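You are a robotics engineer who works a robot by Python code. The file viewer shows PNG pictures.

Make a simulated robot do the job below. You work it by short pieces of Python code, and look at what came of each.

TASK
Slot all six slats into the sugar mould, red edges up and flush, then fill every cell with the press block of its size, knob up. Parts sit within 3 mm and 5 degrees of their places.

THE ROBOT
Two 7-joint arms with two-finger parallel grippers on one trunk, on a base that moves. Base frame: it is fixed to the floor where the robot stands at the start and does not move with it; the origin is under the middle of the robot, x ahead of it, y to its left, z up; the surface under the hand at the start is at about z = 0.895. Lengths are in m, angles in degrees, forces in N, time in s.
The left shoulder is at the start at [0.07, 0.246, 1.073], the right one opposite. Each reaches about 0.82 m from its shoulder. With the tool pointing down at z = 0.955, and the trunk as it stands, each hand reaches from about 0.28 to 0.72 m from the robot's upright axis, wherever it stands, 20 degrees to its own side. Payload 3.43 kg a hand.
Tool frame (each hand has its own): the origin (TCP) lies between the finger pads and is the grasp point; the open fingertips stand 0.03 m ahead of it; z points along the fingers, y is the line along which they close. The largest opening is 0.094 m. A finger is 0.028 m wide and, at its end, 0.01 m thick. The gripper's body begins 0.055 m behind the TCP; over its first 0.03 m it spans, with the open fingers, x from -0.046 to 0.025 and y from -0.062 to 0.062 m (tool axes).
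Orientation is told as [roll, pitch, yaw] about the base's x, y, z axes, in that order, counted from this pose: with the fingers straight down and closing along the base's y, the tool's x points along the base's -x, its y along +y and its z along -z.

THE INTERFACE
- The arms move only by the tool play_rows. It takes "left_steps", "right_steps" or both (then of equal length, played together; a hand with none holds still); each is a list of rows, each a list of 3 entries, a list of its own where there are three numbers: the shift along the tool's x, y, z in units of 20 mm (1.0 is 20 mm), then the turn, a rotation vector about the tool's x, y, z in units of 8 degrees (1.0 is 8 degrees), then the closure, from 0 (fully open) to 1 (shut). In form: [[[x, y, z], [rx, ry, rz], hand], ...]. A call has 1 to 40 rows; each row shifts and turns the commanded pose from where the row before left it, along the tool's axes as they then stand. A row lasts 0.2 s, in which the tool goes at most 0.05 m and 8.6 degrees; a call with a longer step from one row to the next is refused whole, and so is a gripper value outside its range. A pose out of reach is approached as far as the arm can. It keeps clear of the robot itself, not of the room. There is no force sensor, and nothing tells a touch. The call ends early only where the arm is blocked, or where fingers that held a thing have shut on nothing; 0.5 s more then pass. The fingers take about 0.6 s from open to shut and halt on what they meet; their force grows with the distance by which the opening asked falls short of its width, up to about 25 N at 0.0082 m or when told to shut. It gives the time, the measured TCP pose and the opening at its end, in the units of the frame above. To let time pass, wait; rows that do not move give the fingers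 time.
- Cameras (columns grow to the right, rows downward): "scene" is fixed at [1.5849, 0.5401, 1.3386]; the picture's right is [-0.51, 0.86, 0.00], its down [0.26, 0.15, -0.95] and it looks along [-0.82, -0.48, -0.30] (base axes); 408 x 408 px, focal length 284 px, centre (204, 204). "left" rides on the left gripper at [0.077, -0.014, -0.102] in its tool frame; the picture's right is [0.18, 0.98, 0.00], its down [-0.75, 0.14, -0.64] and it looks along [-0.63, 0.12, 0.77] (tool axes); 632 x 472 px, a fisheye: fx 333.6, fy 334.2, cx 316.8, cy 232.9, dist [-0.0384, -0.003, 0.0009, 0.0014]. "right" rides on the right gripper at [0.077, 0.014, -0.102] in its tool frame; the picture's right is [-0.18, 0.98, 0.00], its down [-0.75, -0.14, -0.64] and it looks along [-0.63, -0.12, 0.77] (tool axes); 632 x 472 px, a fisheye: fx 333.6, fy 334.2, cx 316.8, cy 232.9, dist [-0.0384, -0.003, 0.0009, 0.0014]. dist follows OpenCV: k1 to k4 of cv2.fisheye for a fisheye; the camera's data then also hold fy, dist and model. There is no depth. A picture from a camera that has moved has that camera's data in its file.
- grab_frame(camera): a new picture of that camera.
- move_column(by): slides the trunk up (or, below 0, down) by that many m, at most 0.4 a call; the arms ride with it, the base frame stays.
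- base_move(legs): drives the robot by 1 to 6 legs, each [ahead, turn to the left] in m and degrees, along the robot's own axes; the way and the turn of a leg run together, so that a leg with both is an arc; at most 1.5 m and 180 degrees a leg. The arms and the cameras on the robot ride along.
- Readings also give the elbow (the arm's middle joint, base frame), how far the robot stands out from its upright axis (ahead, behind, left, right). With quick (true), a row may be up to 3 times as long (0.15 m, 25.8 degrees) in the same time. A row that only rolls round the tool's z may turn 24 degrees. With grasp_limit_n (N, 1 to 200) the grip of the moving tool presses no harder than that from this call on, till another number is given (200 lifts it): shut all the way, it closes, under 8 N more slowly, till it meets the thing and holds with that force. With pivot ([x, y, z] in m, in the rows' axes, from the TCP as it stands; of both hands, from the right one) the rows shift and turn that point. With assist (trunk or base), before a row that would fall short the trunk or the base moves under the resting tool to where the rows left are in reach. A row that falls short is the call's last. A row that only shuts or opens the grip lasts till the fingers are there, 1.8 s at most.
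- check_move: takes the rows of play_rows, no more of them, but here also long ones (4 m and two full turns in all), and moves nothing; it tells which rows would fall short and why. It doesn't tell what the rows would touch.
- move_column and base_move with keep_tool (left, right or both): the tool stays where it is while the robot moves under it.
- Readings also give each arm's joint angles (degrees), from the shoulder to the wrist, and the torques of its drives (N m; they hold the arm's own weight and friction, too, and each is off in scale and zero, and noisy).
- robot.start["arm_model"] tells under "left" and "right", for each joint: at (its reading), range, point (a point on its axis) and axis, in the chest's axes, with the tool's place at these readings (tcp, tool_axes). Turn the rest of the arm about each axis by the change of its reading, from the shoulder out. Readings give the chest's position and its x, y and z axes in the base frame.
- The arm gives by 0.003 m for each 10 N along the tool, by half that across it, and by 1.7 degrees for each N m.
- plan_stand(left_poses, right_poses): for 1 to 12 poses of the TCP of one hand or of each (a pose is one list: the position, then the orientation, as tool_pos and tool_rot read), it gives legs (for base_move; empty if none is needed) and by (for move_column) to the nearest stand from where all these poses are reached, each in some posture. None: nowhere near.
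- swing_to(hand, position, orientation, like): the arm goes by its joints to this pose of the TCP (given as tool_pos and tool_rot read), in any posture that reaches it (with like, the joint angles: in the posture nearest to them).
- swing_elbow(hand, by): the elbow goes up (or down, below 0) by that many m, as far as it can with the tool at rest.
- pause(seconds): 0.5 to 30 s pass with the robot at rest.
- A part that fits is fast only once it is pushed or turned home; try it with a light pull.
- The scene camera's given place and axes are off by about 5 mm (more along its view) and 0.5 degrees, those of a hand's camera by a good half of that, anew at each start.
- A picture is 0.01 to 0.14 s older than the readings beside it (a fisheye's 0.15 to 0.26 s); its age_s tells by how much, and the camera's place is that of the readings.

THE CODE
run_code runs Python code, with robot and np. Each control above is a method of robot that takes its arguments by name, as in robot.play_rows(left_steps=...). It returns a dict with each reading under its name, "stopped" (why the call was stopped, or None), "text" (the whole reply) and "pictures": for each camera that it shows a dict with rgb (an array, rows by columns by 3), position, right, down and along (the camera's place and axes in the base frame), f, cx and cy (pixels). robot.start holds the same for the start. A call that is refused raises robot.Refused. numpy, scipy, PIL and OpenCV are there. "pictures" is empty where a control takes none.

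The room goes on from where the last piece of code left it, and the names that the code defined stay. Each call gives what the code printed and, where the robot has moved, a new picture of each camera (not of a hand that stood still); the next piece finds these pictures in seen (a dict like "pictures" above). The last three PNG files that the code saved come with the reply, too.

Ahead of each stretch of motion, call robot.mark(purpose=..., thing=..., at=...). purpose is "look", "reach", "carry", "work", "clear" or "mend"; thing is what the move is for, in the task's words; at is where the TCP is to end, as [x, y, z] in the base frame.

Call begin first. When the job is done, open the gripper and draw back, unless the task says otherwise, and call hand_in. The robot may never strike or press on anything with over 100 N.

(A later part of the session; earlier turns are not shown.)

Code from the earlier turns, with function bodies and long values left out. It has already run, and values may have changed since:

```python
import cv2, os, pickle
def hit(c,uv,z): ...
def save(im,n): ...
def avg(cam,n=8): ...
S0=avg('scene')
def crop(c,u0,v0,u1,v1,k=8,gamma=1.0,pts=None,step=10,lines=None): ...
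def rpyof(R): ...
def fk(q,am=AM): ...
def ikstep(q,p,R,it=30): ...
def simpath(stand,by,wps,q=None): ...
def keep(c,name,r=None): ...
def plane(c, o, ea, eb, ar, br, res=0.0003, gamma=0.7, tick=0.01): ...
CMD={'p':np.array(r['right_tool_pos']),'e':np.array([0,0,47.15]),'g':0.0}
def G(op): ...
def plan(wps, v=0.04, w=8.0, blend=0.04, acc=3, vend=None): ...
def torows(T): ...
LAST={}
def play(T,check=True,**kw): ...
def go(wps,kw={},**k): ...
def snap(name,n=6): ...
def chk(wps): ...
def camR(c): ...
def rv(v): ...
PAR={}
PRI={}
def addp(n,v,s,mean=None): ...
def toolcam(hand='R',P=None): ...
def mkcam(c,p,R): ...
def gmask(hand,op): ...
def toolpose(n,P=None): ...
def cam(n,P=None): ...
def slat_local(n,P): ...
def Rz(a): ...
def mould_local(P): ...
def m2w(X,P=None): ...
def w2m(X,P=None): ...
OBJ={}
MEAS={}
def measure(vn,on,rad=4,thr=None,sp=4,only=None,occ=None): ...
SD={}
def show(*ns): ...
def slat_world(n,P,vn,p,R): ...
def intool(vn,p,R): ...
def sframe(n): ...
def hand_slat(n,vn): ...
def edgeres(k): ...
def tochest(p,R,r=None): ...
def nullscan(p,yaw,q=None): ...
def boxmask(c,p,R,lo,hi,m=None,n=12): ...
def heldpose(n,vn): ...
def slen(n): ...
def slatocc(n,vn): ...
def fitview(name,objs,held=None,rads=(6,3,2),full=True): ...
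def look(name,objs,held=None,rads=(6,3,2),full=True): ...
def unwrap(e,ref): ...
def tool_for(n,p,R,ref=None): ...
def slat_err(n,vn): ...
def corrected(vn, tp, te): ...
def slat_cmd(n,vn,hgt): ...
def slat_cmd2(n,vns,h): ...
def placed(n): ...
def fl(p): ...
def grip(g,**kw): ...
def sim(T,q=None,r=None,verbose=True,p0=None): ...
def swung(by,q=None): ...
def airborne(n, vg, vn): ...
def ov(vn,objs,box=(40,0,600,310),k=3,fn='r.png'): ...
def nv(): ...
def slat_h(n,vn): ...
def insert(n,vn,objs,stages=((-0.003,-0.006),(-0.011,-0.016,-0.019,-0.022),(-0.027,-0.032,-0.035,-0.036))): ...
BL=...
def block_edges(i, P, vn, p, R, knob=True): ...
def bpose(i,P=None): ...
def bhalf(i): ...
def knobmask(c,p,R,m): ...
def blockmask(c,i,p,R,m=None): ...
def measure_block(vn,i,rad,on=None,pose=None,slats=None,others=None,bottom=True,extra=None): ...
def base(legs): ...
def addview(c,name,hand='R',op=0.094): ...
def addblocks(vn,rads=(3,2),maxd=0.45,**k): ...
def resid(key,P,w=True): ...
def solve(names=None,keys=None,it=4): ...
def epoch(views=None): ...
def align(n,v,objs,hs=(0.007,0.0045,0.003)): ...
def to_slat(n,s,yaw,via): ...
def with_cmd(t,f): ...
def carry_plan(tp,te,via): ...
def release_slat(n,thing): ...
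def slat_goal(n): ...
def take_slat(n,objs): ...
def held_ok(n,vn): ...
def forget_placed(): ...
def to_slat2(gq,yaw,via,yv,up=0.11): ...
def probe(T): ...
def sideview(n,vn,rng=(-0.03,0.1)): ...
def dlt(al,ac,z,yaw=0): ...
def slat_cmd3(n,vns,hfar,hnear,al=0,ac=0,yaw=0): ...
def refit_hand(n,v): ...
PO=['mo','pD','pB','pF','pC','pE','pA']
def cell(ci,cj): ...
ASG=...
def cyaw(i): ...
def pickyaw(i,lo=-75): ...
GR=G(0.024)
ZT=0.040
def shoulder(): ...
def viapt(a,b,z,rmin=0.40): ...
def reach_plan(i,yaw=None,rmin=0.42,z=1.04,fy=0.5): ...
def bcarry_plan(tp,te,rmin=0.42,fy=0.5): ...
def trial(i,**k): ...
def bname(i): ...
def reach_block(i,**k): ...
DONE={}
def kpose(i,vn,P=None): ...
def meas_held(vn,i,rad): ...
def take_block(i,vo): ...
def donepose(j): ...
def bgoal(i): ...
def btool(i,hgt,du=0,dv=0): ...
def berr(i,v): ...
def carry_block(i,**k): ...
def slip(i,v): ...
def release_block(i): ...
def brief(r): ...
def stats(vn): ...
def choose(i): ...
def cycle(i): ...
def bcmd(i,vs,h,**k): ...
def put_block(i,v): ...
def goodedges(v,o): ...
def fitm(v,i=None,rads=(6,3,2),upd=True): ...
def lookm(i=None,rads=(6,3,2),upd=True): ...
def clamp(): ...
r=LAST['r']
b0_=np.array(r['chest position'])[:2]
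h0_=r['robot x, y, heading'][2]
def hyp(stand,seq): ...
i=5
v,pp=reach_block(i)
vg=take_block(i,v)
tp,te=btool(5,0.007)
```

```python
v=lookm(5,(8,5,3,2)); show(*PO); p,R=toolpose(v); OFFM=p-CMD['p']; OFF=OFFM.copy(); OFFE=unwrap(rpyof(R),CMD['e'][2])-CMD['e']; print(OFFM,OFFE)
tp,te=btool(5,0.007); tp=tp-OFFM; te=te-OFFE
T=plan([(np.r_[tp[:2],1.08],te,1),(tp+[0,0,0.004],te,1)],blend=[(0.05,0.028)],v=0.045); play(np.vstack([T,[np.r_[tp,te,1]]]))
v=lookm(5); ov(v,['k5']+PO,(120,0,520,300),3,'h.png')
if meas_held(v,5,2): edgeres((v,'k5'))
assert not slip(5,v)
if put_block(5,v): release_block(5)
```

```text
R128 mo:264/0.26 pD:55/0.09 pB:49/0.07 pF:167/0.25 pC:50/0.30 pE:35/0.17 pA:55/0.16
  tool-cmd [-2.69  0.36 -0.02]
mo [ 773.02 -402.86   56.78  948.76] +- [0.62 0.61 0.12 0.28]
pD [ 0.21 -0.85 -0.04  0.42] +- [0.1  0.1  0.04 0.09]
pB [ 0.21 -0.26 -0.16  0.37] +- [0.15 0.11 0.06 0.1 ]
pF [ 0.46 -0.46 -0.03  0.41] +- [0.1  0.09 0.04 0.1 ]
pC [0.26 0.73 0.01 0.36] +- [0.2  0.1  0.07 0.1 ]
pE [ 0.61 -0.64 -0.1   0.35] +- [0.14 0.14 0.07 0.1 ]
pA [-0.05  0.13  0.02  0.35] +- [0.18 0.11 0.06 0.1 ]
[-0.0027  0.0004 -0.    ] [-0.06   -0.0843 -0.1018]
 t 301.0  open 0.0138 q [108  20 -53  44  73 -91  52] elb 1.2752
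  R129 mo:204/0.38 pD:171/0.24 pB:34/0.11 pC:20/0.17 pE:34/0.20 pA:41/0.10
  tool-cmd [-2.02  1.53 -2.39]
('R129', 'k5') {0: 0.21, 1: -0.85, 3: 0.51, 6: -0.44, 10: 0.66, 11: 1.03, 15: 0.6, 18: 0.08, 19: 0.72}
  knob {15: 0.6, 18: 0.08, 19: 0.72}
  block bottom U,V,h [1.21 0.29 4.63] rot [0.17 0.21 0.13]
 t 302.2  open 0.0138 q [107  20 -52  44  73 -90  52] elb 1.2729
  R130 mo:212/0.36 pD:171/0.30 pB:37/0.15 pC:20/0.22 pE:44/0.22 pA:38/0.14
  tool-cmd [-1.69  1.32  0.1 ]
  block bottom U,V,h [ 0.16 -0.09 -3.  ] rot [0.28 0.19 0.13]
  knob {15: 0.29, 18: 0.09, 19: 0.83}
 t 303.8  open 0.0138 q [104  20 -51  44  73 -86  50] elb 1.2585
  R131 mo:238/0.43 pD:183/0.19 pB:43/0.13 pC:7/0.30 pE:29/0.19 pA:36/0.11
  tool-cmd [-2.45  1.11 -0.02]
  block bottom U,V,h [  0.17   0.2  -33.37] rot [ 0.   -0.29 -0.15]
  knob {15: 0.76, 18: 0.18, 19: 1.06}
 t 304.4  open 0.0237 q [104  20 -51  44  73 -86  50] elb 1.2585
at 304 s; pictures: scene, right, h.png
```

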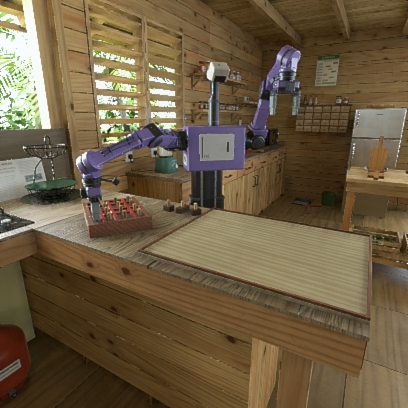

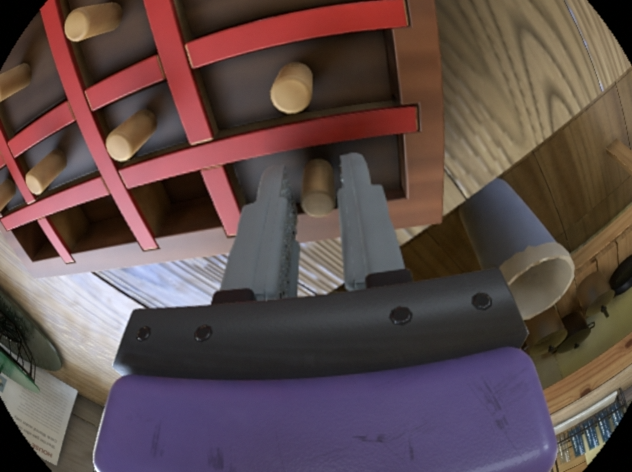

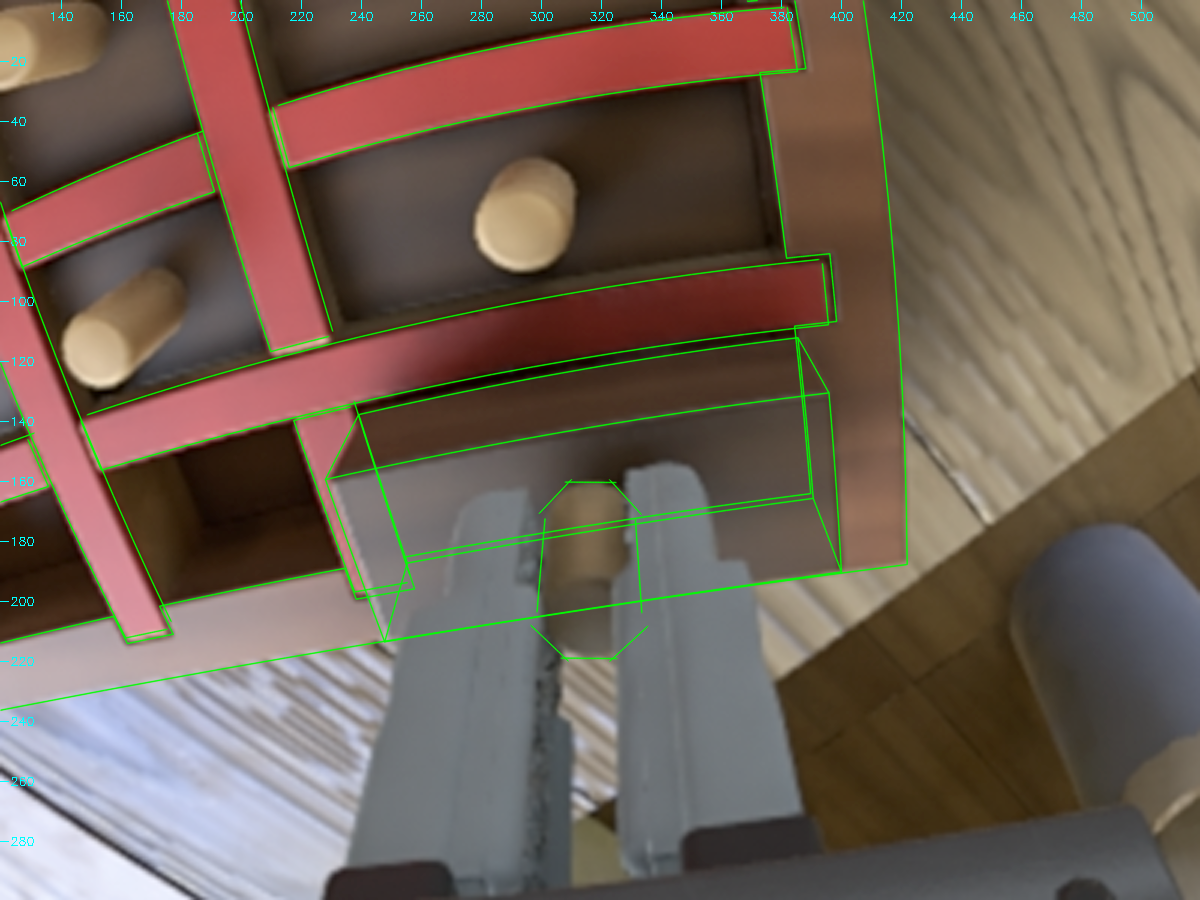

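```python
OFFM=np.array([-0.0021,0.0012,-0.0005]); OFF=np.array([-0.0021,0.0008,0]); clamp()
for i in (2,1,0): print(i); trial(i)
```

```text
2
sim rows 15 q [148. -22.   1. 120.  47. -36. -23.] elbow end 1.425 min 1.259 err 0.0002 dq 16 margins [ 12.   0.  93.  23.  91.  74. 121.]
sim rows 18 q [119.  22. -45.  67.  54. -70.  36.] elbow end 1.320 min 1.320 err 0.0001 dq 9 margins [  6.   0.  98.  23. 110.  85. 132.]
  ok 33
1
sim rows 19 q [152. -19.  -5. 133.  54. -31. -74.] elbow end 1.441 min 1.259 err 0.0002 dq 13 margins [ 7.  0. 93. 10. 91. 74. 98.]
sim rows 21 q [122.  20. -54.  80.  62. -66.  21.] elbow end 1.336 min 1.336 err 0.0002 dq 9 margins [  1.   0.  88.  10. 102.  88.  99.]
  fail 23 of 40 [ 0.55 -0.24  1.07 78.91] [168. -23. -13. 132.  49. -55. -55.] elbow [ 0.15 -0.14  0.26] (row 23: the arm would meet the robot's body; short by 0.036 m and 8.0
0
sim rows 13 q [151. -17. -17. 139.  65. -31.   1.] elbow end 1.442 min 1.259 err 0.0001 dq 18 margins [ 11.   0.  92.   4.  89.  75. 120.]
sim rows 15 q [136.  28. -53.  89.  44. -56.  16.] elbow end 1.375 min 1.375 err 0.0001 dq 10 margins [  3.   0.  88.   4. 100.  97. 150.]
  ok 28
at 304 s; pictures: scene
```

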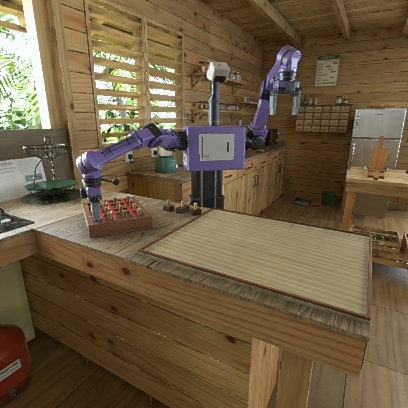

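```python
cycle(2); clamp(); cycle(0)
```

```text
== block 2 (48, 36) cell (2, 0)
  ok 33
 t 308.0  open 0.0367 q [148 -12   5 121  24 -31  -8] elb 1.4374
  R132 b0:38/0.30 b1:100/0.66 b2:43/0.39
block in tool [-1.1426  1.7987 39.3012] -89.36898254796701 corr [ 1.11  0.2  -0.31 -0.04 -0.04  0.04]
 t 308.6  open 0.0131 q [148 -12   5 121  24 -31  -8] elb 1.4353
before [-1.14  1.8  39.3 ] [-1.77  1.37 38.2 ] [ 0.17 -0.12  0.6 ] 137
k2 [-2.04  0.35 38.39 -0.01 -0.09  0.74] +- [0.18 0.11 0.3  0.19 0.18 0.48]
('R133', 'k2') {1: 0.55, 3: -0.07, 4: -0.11, 8: 0.25, 9: -0.42, 15: -0.02, 18: 0.72}
 t 312.7  open 0.0131 q [129  25 -40  68  39 -71  43] elb 1.3572
  R134 mo:287/0.33 pD:216/0.14 pB:60/0.14 pC:41/0.11 pE:80/0.14 pA:29/0.23
  tool-cmd [-2.5   1.21 -0.55]
('R134', 'k2') {1: 1.02, 3: 0.78, 4: -0.62, 8: -1.14, 9: -0.36, 15: 0.96, 18: 0.29, 19: -0.18}
  block bottom U,V,h [-0.5   0.48  6.94] rot [ 0.05  0.23 -0.11]
  knob {15: 0.96, 18: 0.29, 19: -0.18}
  block bottom U,V,h [-0.5   0.48  6.94] rot [ 0.05  0.23 -0.11]
 t 314.3  open 0.0131 q [128  26 -39  69  39 -69  42] elb 1.3478
  R135 mo:292/0.34 pD:225/0.15 pB:64/0.09 pC:38/0.14 pE:70/0.11 pA:35/0.14
  tool-cmd [-2.79  1.21 -0.66]
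  block bottom U,V,h [ 0.01  0.09 -5.6 ] rot [-0.22 -0.2  -0.1 ]
  knob {15: 0.87, 18: 0.23, 19: -0.27}
 t 315.6  open 0.0131 q [125  27 -37  68  39 -65  40] elb 1.3323
  R136 mo:287/0.34 pD:256/0.15 pB:74/0.14 pC:34/0.18 pE:61/0.07 pA:34/0.16
  tool-cmd [-2.97  0.93 -0.05]
  block bottom U,V,h [ -0.33  -0.04 -33.94] rot [-0.22 -0.17 -0.13]
  knob {15: 1.16, 18: 0.44, 19: 0.15}
 t 316.2  open 0.0237 q [125  27 -37  68  39 -66  40] elb 1.3323
== block 0 (48, 36) cell (0, 0)
  ok 28
 t 319.4  open 0.0354 q [154  -5 -13 139  37 -22  20] elb 1.458
  R137 b0:42/0.33 b1:86/0.33
block in tool [ 1.6572 -0.6353 38.9644] 90.63848507392429 corr [ 0.6  -0.5  -0.35 -0.01  0.    0.02]
 t 320.0  open 0.0134 q [154  -5 -13 139  37 -22  20] elb 1.458
before [ 1.66 -0.64 38.96] [ 1.22 -0.78 38.43] [-0.11  0.11  0.68] 85
k0 [ 1.11  0.17 38.59 -0.04  0.03  2.6 ] +- [0.19 0.13 0.31 0.19 0.19 0.71]
('R138', 'k0') {1: -0.02, 3: -0.08, 6: 0.24, 10: 0.04, 11: 0.04, 15: 1.02, 18: -0.04}
 t 323.4  open 0.0134 q [145  28 -54  88  34 -60  21] elb 1.4013
  R139 mo:191/0.36 pD:136/0.32 pB:31/0.12 pC:50/0.08 pE:72/0.15 pA:40/0.09
  tool-cmd [-1.13  0.97  0.25]
('R139', 'k0') {1: 0.67, 3: 1.2, 6: -1.06, 10: -0.19, 11: 0.37, 15: 1.06, 18: -0.12, 19: -0.33}
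  block bottom U,V,h [ 0.1  -0.57  7.76] rot [ 0.17  0.22 -0.11]
  knob {15: 1.06, 18: -0.12, 19: -0.33}
  block bottom U,V,h [ 0.1  -0.57  7.76] rot [ 0.17  0.22 -0.11]
 t 324.9  open 0.0134 q [144  29 -54  89  34 -57  20] elb 1.3962
  R140 mo:193/0.32 pD:153/0.26 pB:29/0.13 pC:53/0.13 pE:65/0.10 pA:43/0.08
  tool-cmd [-2.17  1.38  0.71]
  block bottom U,V,h [ 0.25  0.4  -5.04] rot [-0.09 -0.36 -0.21]
  knob {15: 1.09, 18: -0.13, 19: -0.44}
 t 326.6  open 0.0134 q [140  31 -52  89  35 -54  18] elb 1.3809
  R141 mo:202/0.43 pD:177/0.20 pB:18/0.08 pC:70/0.18 pE:70/0.16 pA:51/0.13
  tool-cmd [-2.16  1.76  0.83]
  block bottom U,V,h [  0.22   0.41 -34.15] rot [-0.05  0.03 -0.24]
  knob {15: 1.27, 18: -0.08, 19: -0.02}
 t 327.2  open 0.0232 q [140  31 -52  89  35 -54  18] elb 1.3812
at 327 s; pictures: scene, right, l.png, h.png
```

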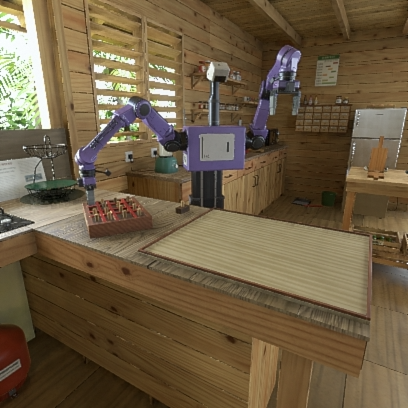

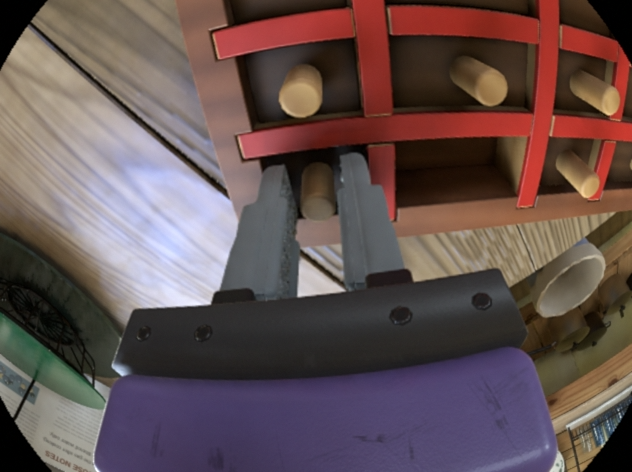

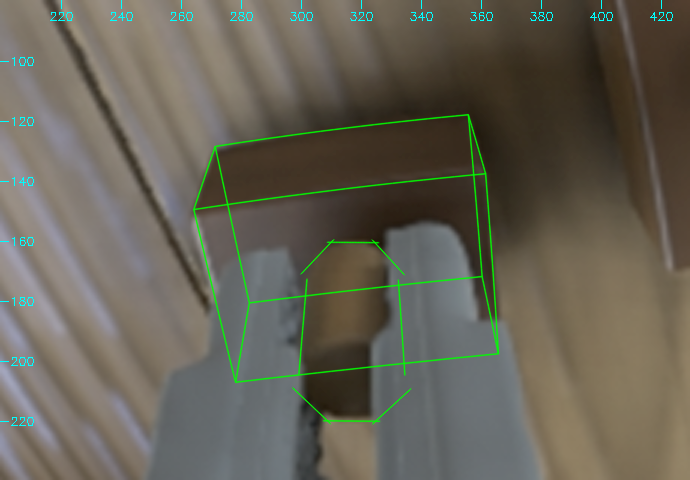

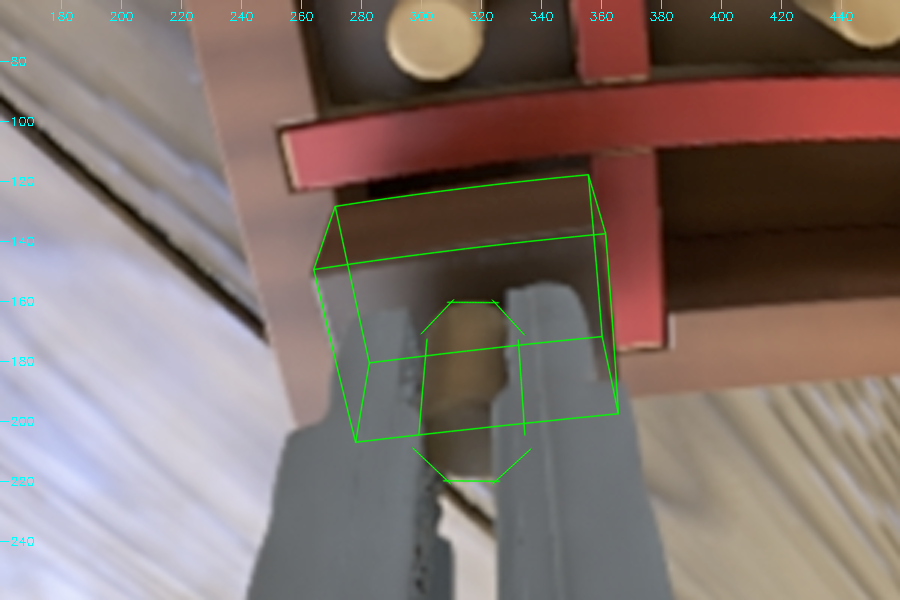

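```python
def bcarry_plan(tp,te,**k):
    a=CMD['p']; y0=CMD['e'][2]
    T=plan([(np.r_[a[:2],a[2]+0.05],y0,1),([0.63,-0.27,1.08],y0+(te[2]-y0)*0.3,1),(np.r_[tp[:2],1.08],te,1),(tp+[0,0,0.004],te,1)],blend=[(0.025,0.04),0.05,(0.05,0.028)],v=0.045,w=8.5)
    return np.vstack([T,[np.r_[tp,te,1]]])
clamp(); cycle(1)
```

```text
== block 1 (72, 36) cell (1, 0)
  ok 39
 t 331.6  open 0.0365 q [153  -1   2 133   5 -23 -35] elb 1.4553
  R142 b1:72/0.21
block in tool [ 0.7877  0.84   40.5568] -90.28586204796296 corr [ 0.45 -0.11  0.24  0.01 -0.02 -0.01]
 t 332.2  open 0.0135 q [153   0   1 133   5 -23 -35] elb 1.4542
before [ 0.79  0.84 40.56] [ 0.87  1.02 39.94] [-0.17 -0.14 -0.31] 0
k1 [ 0.84  0.13 39.5  -0.06 -0.03 -0.4 ] +- [0.14 0.07 0.28 0.19 0.18 0.26]
('R143', 'k1') {1: -0.13, 2: 1.33, 3: 0.21, 4: -0.13, 8: -0.08, 9: -0.28, 15: -0.47, 18: 0.33, 19: -0.05}
 t 336.6  open 0.0135 q [137  26 -47  80  37 -64  33] elb 1.3818
  R144 mo:269/0.35 pD:175/0.30 pB:39/0.07 pC:31/0.18 pE:78/0.12 pA:58/0.17
  tool-cmd [-1.9   1.59 -0.38]
('R144', 'k1') {1: 1.66, 2: 0.37, 3: -0.36, 4: -0.64, 8: 0.41, 9: 0.14, 15: 0.47, 18: 0.19, 19: 0.11}
  block bottom U,V,h [ 0.45 -0.02  7.12] rot [-0.02  0.14 -0.21]
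  knob {15: 0.47, 18: 0.19, 19: 0.11}
  block bottom U,V,h [ 0.45 -0.02  7.12] rot [-0.02  0.14 -0.21]
 t 338.1  open 0.0135 q [136  27 -46  80  37 -63  33] elb 1.3771
  R145 mo:273/0.39 pD:181/0.30 pB:41/0.08 pC:42/0.20 pE:79/0.10 pA:62/0.18
  tool-cmd [-2.01  1.04  0.27]
  block bottom U,V,h [-0.59 -0.2  -4.85] rot [ 0.01  0.2  -0.18]
  knob {15: 0.44, 18: 0.2, 19: 0.11}
 t 339.5  open 0.0135 q [133  29 -44  80  37 -59  30] elb 1.363
  R146 mo:245/0.42 pD:197/0.21 pB:47/0.08 pC:50/0.20 pE:78/0.07 pA:94/0.19
  tool-cmd [-2.19  0.35  1.35]
  block bottom U,V,h [ -0.6   -0.56 -33.1 ] rot [-0.18 -0.2  -0.12]
  knob {15: 0.72, 18: 0.24, 19: -0.4}
 t 340.0  open 0.0237 q [133  29 -44  80  37 -59  30] elb 1.363
at 340 s; pictures: scene, right, l.png, h.png
```

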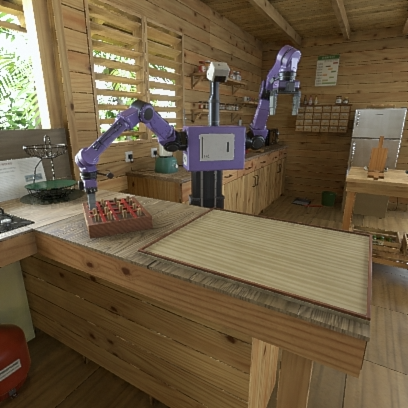

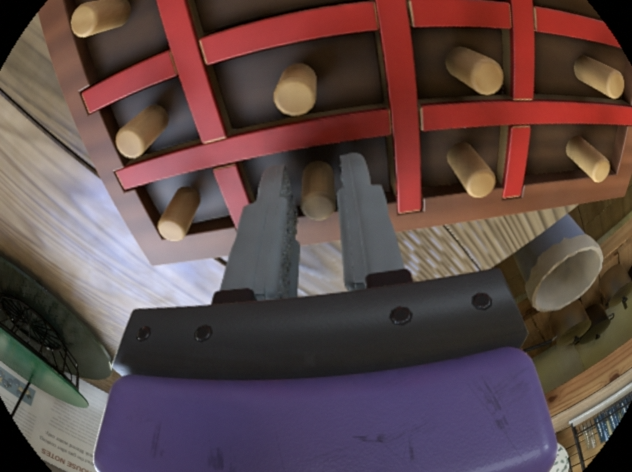

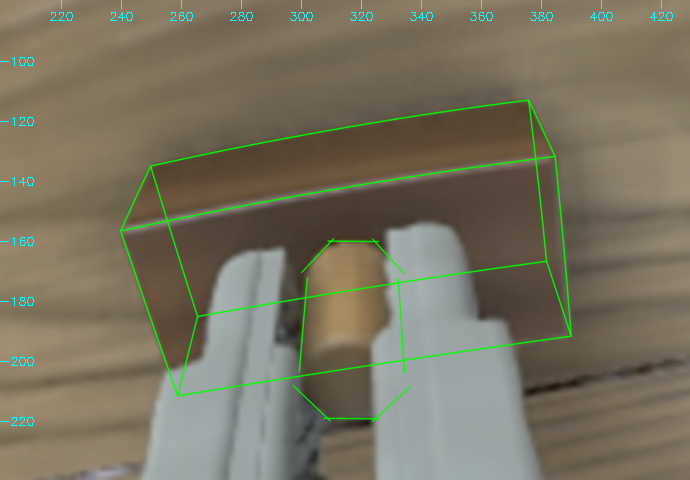

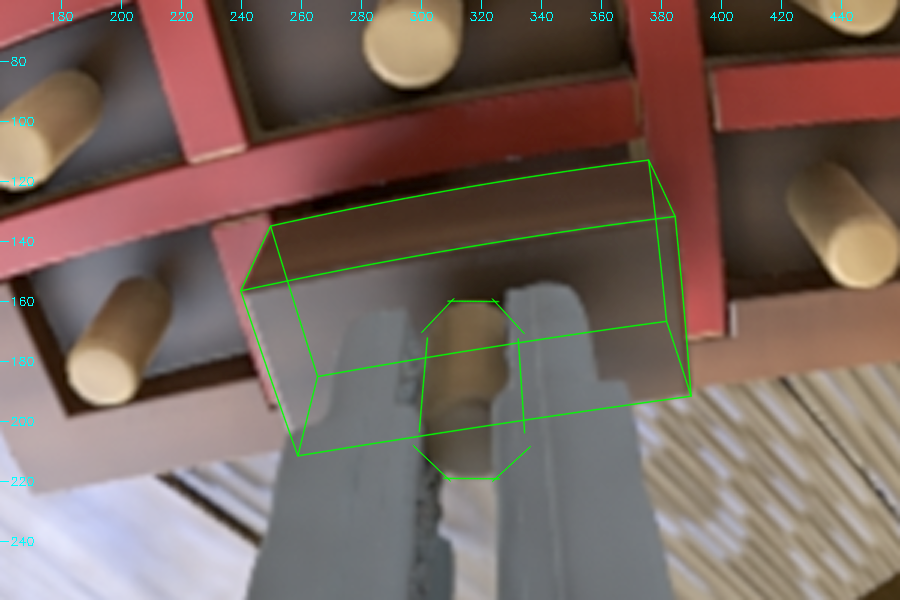

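```python
end=m2w([-0.005,0.035,0.22]); robot.mark(purpose='clear',thing='sugar mould',at=fl(end))
go([(CMD['p']+[0,0,0.06],CMD['e'],GR),(end,-33.2,0)],blend=0.03)
for n in 'ABCDEF': PRI['p'+n]=(np.r_[PAR['p'+n][:3],0],np.array([.6,.6,.3,3]))
v=lookm(None,(6,3,2))
for x in ('R128','R122','R107','R146'):
    c=cam(x); occ=np.zeros((472,632),np.uint8); i={'R128':5,'R122':6,'R107':13,'R146':1}[x]; blockmask(c,i,*kpose(i,x),occ)
    for j in DONE: knobmask(c,*donepose(j),occ)
    for o in PO: measure(x,o,2,occ=cv2.dilate(occ,np.ones((9,9),np.uint8)),thr=5 if o=='mo' else None,only=goodedges(x,o))
VS=[v,'R128','R122','R107','R146']
solve(PO[1:]+['v'+x for x in VS]); show(*PO)
order=list(DONE)
for j in range(16):
    k='d%d'%j; addp(k,[0,0,0],[2,2,5])
    OBJ[k]=(lambda P,vn,j=j: block_edges(j,P,vn,donepose(j)[0]+Rz(P['mo'][2])@P['d%d'%j]/1000,donepose(j)[1]),'any',[k])
    for rad in (4,2):
        for x,n in ((v,16),('R128',12),('R122',11),('R146',15)):
            if j in order[:n]: measure(x,k,rad,thr=8,only=range(12,20),sp=1000)
        solve([k],[q for q in MEAS if q[1]==k])
    print(j,BL[j][3:5],ASG[j],np.round(PAR[k],1),'+-',np.round(SD[k],1))
save(plane(cam(v),m2w([0,0,0]),Rz(PAR['mo'][2])[:,0],Rz(PAR['mo'][2])[:,1],(-0.18,0.18),(-0.135,0.135),0.00025,0.7),'r.png')
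save(crop(avg('scene'),75,180,165,245,14,0.7),'s.png')
```

```text
t 342.1  open 0.0939 q [155   0 -47  96  42 -79  48] elb 1.4654
  R147 mo:308/0.20 pD:57/0.05 pB:76/0.10 pF:126/0.11 pC:37/0.06 pE:33/0.11 pA:87/0.40
  tool-cmd [-1.31 -0.71 -0.85]
mo [ 773.02 -402.86   56.78  948.76] +- [0.62 0.61 0.12 0.28]
pD [-0.04 -0.6  -0.08  0.99] +- [0.06 0.06 0.03 0.1 ]
pB [ 0.38 -0.08 -0.14  0.68] +- [0.08 0.09 0.04 0.14]
pF [ 0.43 -0.31 -0.05  0.74] +- [0.09 0.07 0.03 0.14]
pC [ 0.4   0.85 -0.05  0.8 ] +- [0.1  0.08 0.05 0.21]
pE [ 0.07  0.46 -0.19  0.93] +- [0.08 0.1  0.04 0.15]
pA [0.04 0.41 0.   0.77] +- [0.1  0.07 0.05 0.16]
0 (48, 36) (0, 0) [-0.1 -0.3 -0.6] +- [0.5 0.5 0.7]
1 (72, 36) (1, 0) [-1.2 -0.9 -0.8] +- [0.6 1.5 2.4]
2 (48, 36) (2, 0) [-0.8 -0.1  0.5] +- [0.3 0.5 0.6]
3 (72, 36) (1, 3) [-0.4 -1.1 -0.5] +- [0.1 0.2 0.4]
4 (84, 60) (3, 2) [0.2 0.3 0.4] +- [0.3 0.2 0.4]
5 (84, 36) (3, 0) [-0.3  0.1  0.8] +- [0.9 0.6 0.9]
6 (48, 36) (0, 3) [ 0.2 -0.4  1. ] +- [1.2 0.4 2.8]
7 (48, 36) (0, 1) [ 1.  -0.4  0.7] +- [0.4 0.2 0.6]
8 (60, 48) (2, 2) [ 0.3 -0.3  0.2] +- [0.2 0.2 0.4]
9 (60, 48) (0, 2) [-0.5 -0.9 -0.3] +- [0.2 0.1 0.3]
10 (48, 36) (2, 3) [-0.5 -1.  -0.4] +- [0.2 0.1 0.4]
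11 (72, 60) (1, 2) [-0.4  0.9  0.3] +- [0.1 0.2 0.4]
12 (84, 36) (3, 1) [-0.9  0.4  0.4] +- [0.3 0.2 0.3]
13 (84, 36) (3, 3) [0.6 0.9 0.2] +- [0.3 0.1 0.4]
14 (48, 36) (2, 1) [-0.3 -0.3  0. ] +- [0.2 0.2 0.4]
15 (72, 36) (1, 1) [-0.1 -0.2  0.3] +- [0.1 0.2 0.7]
at 342 s; pictures: scene, right, r.png, s.png
```

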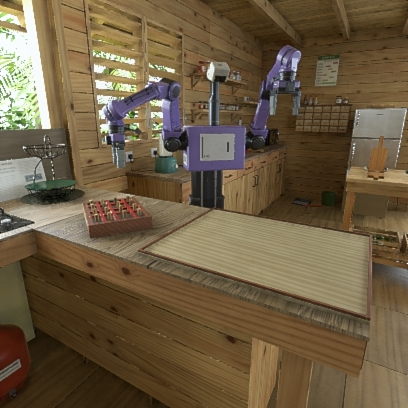

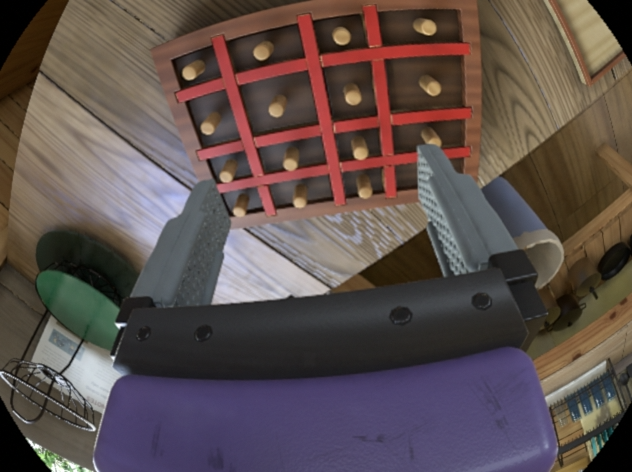

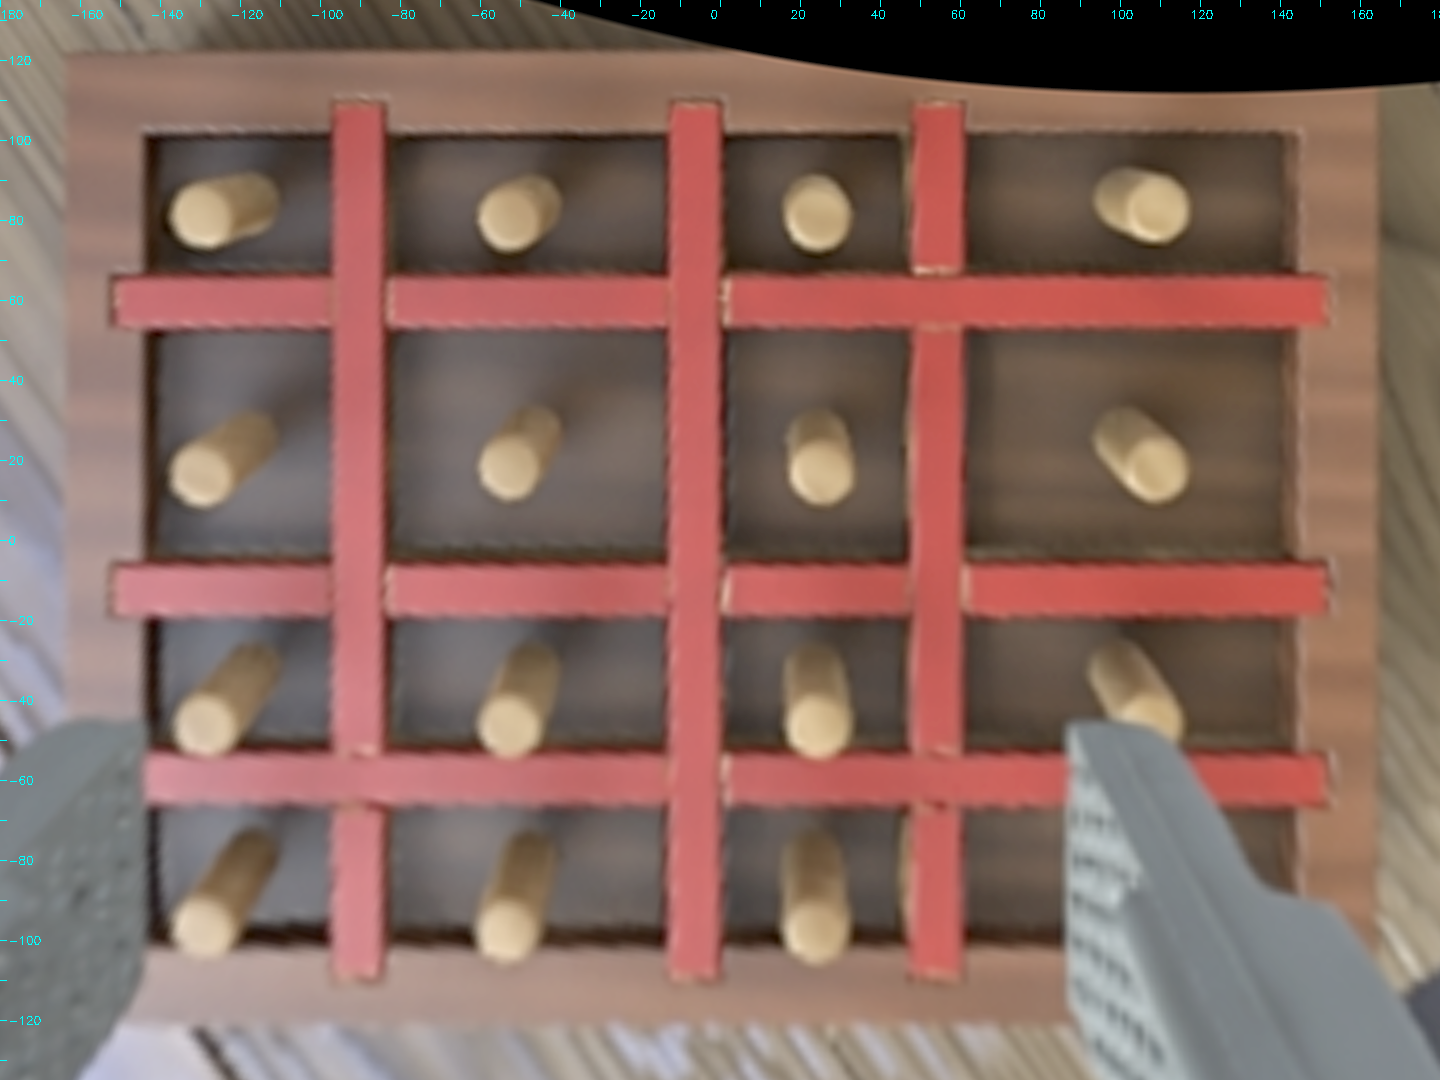

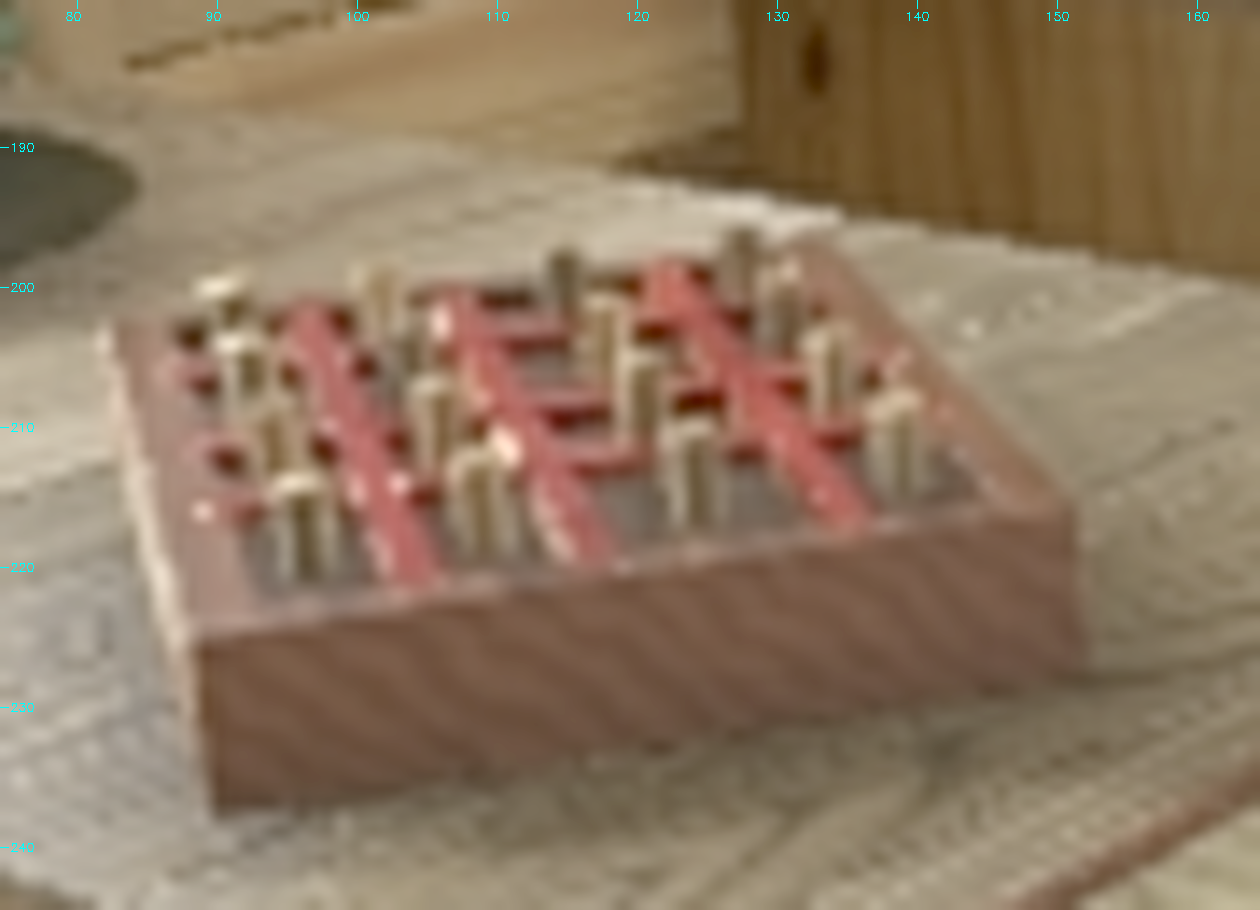

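Request:
hand_in()

```text
Handed in.
```

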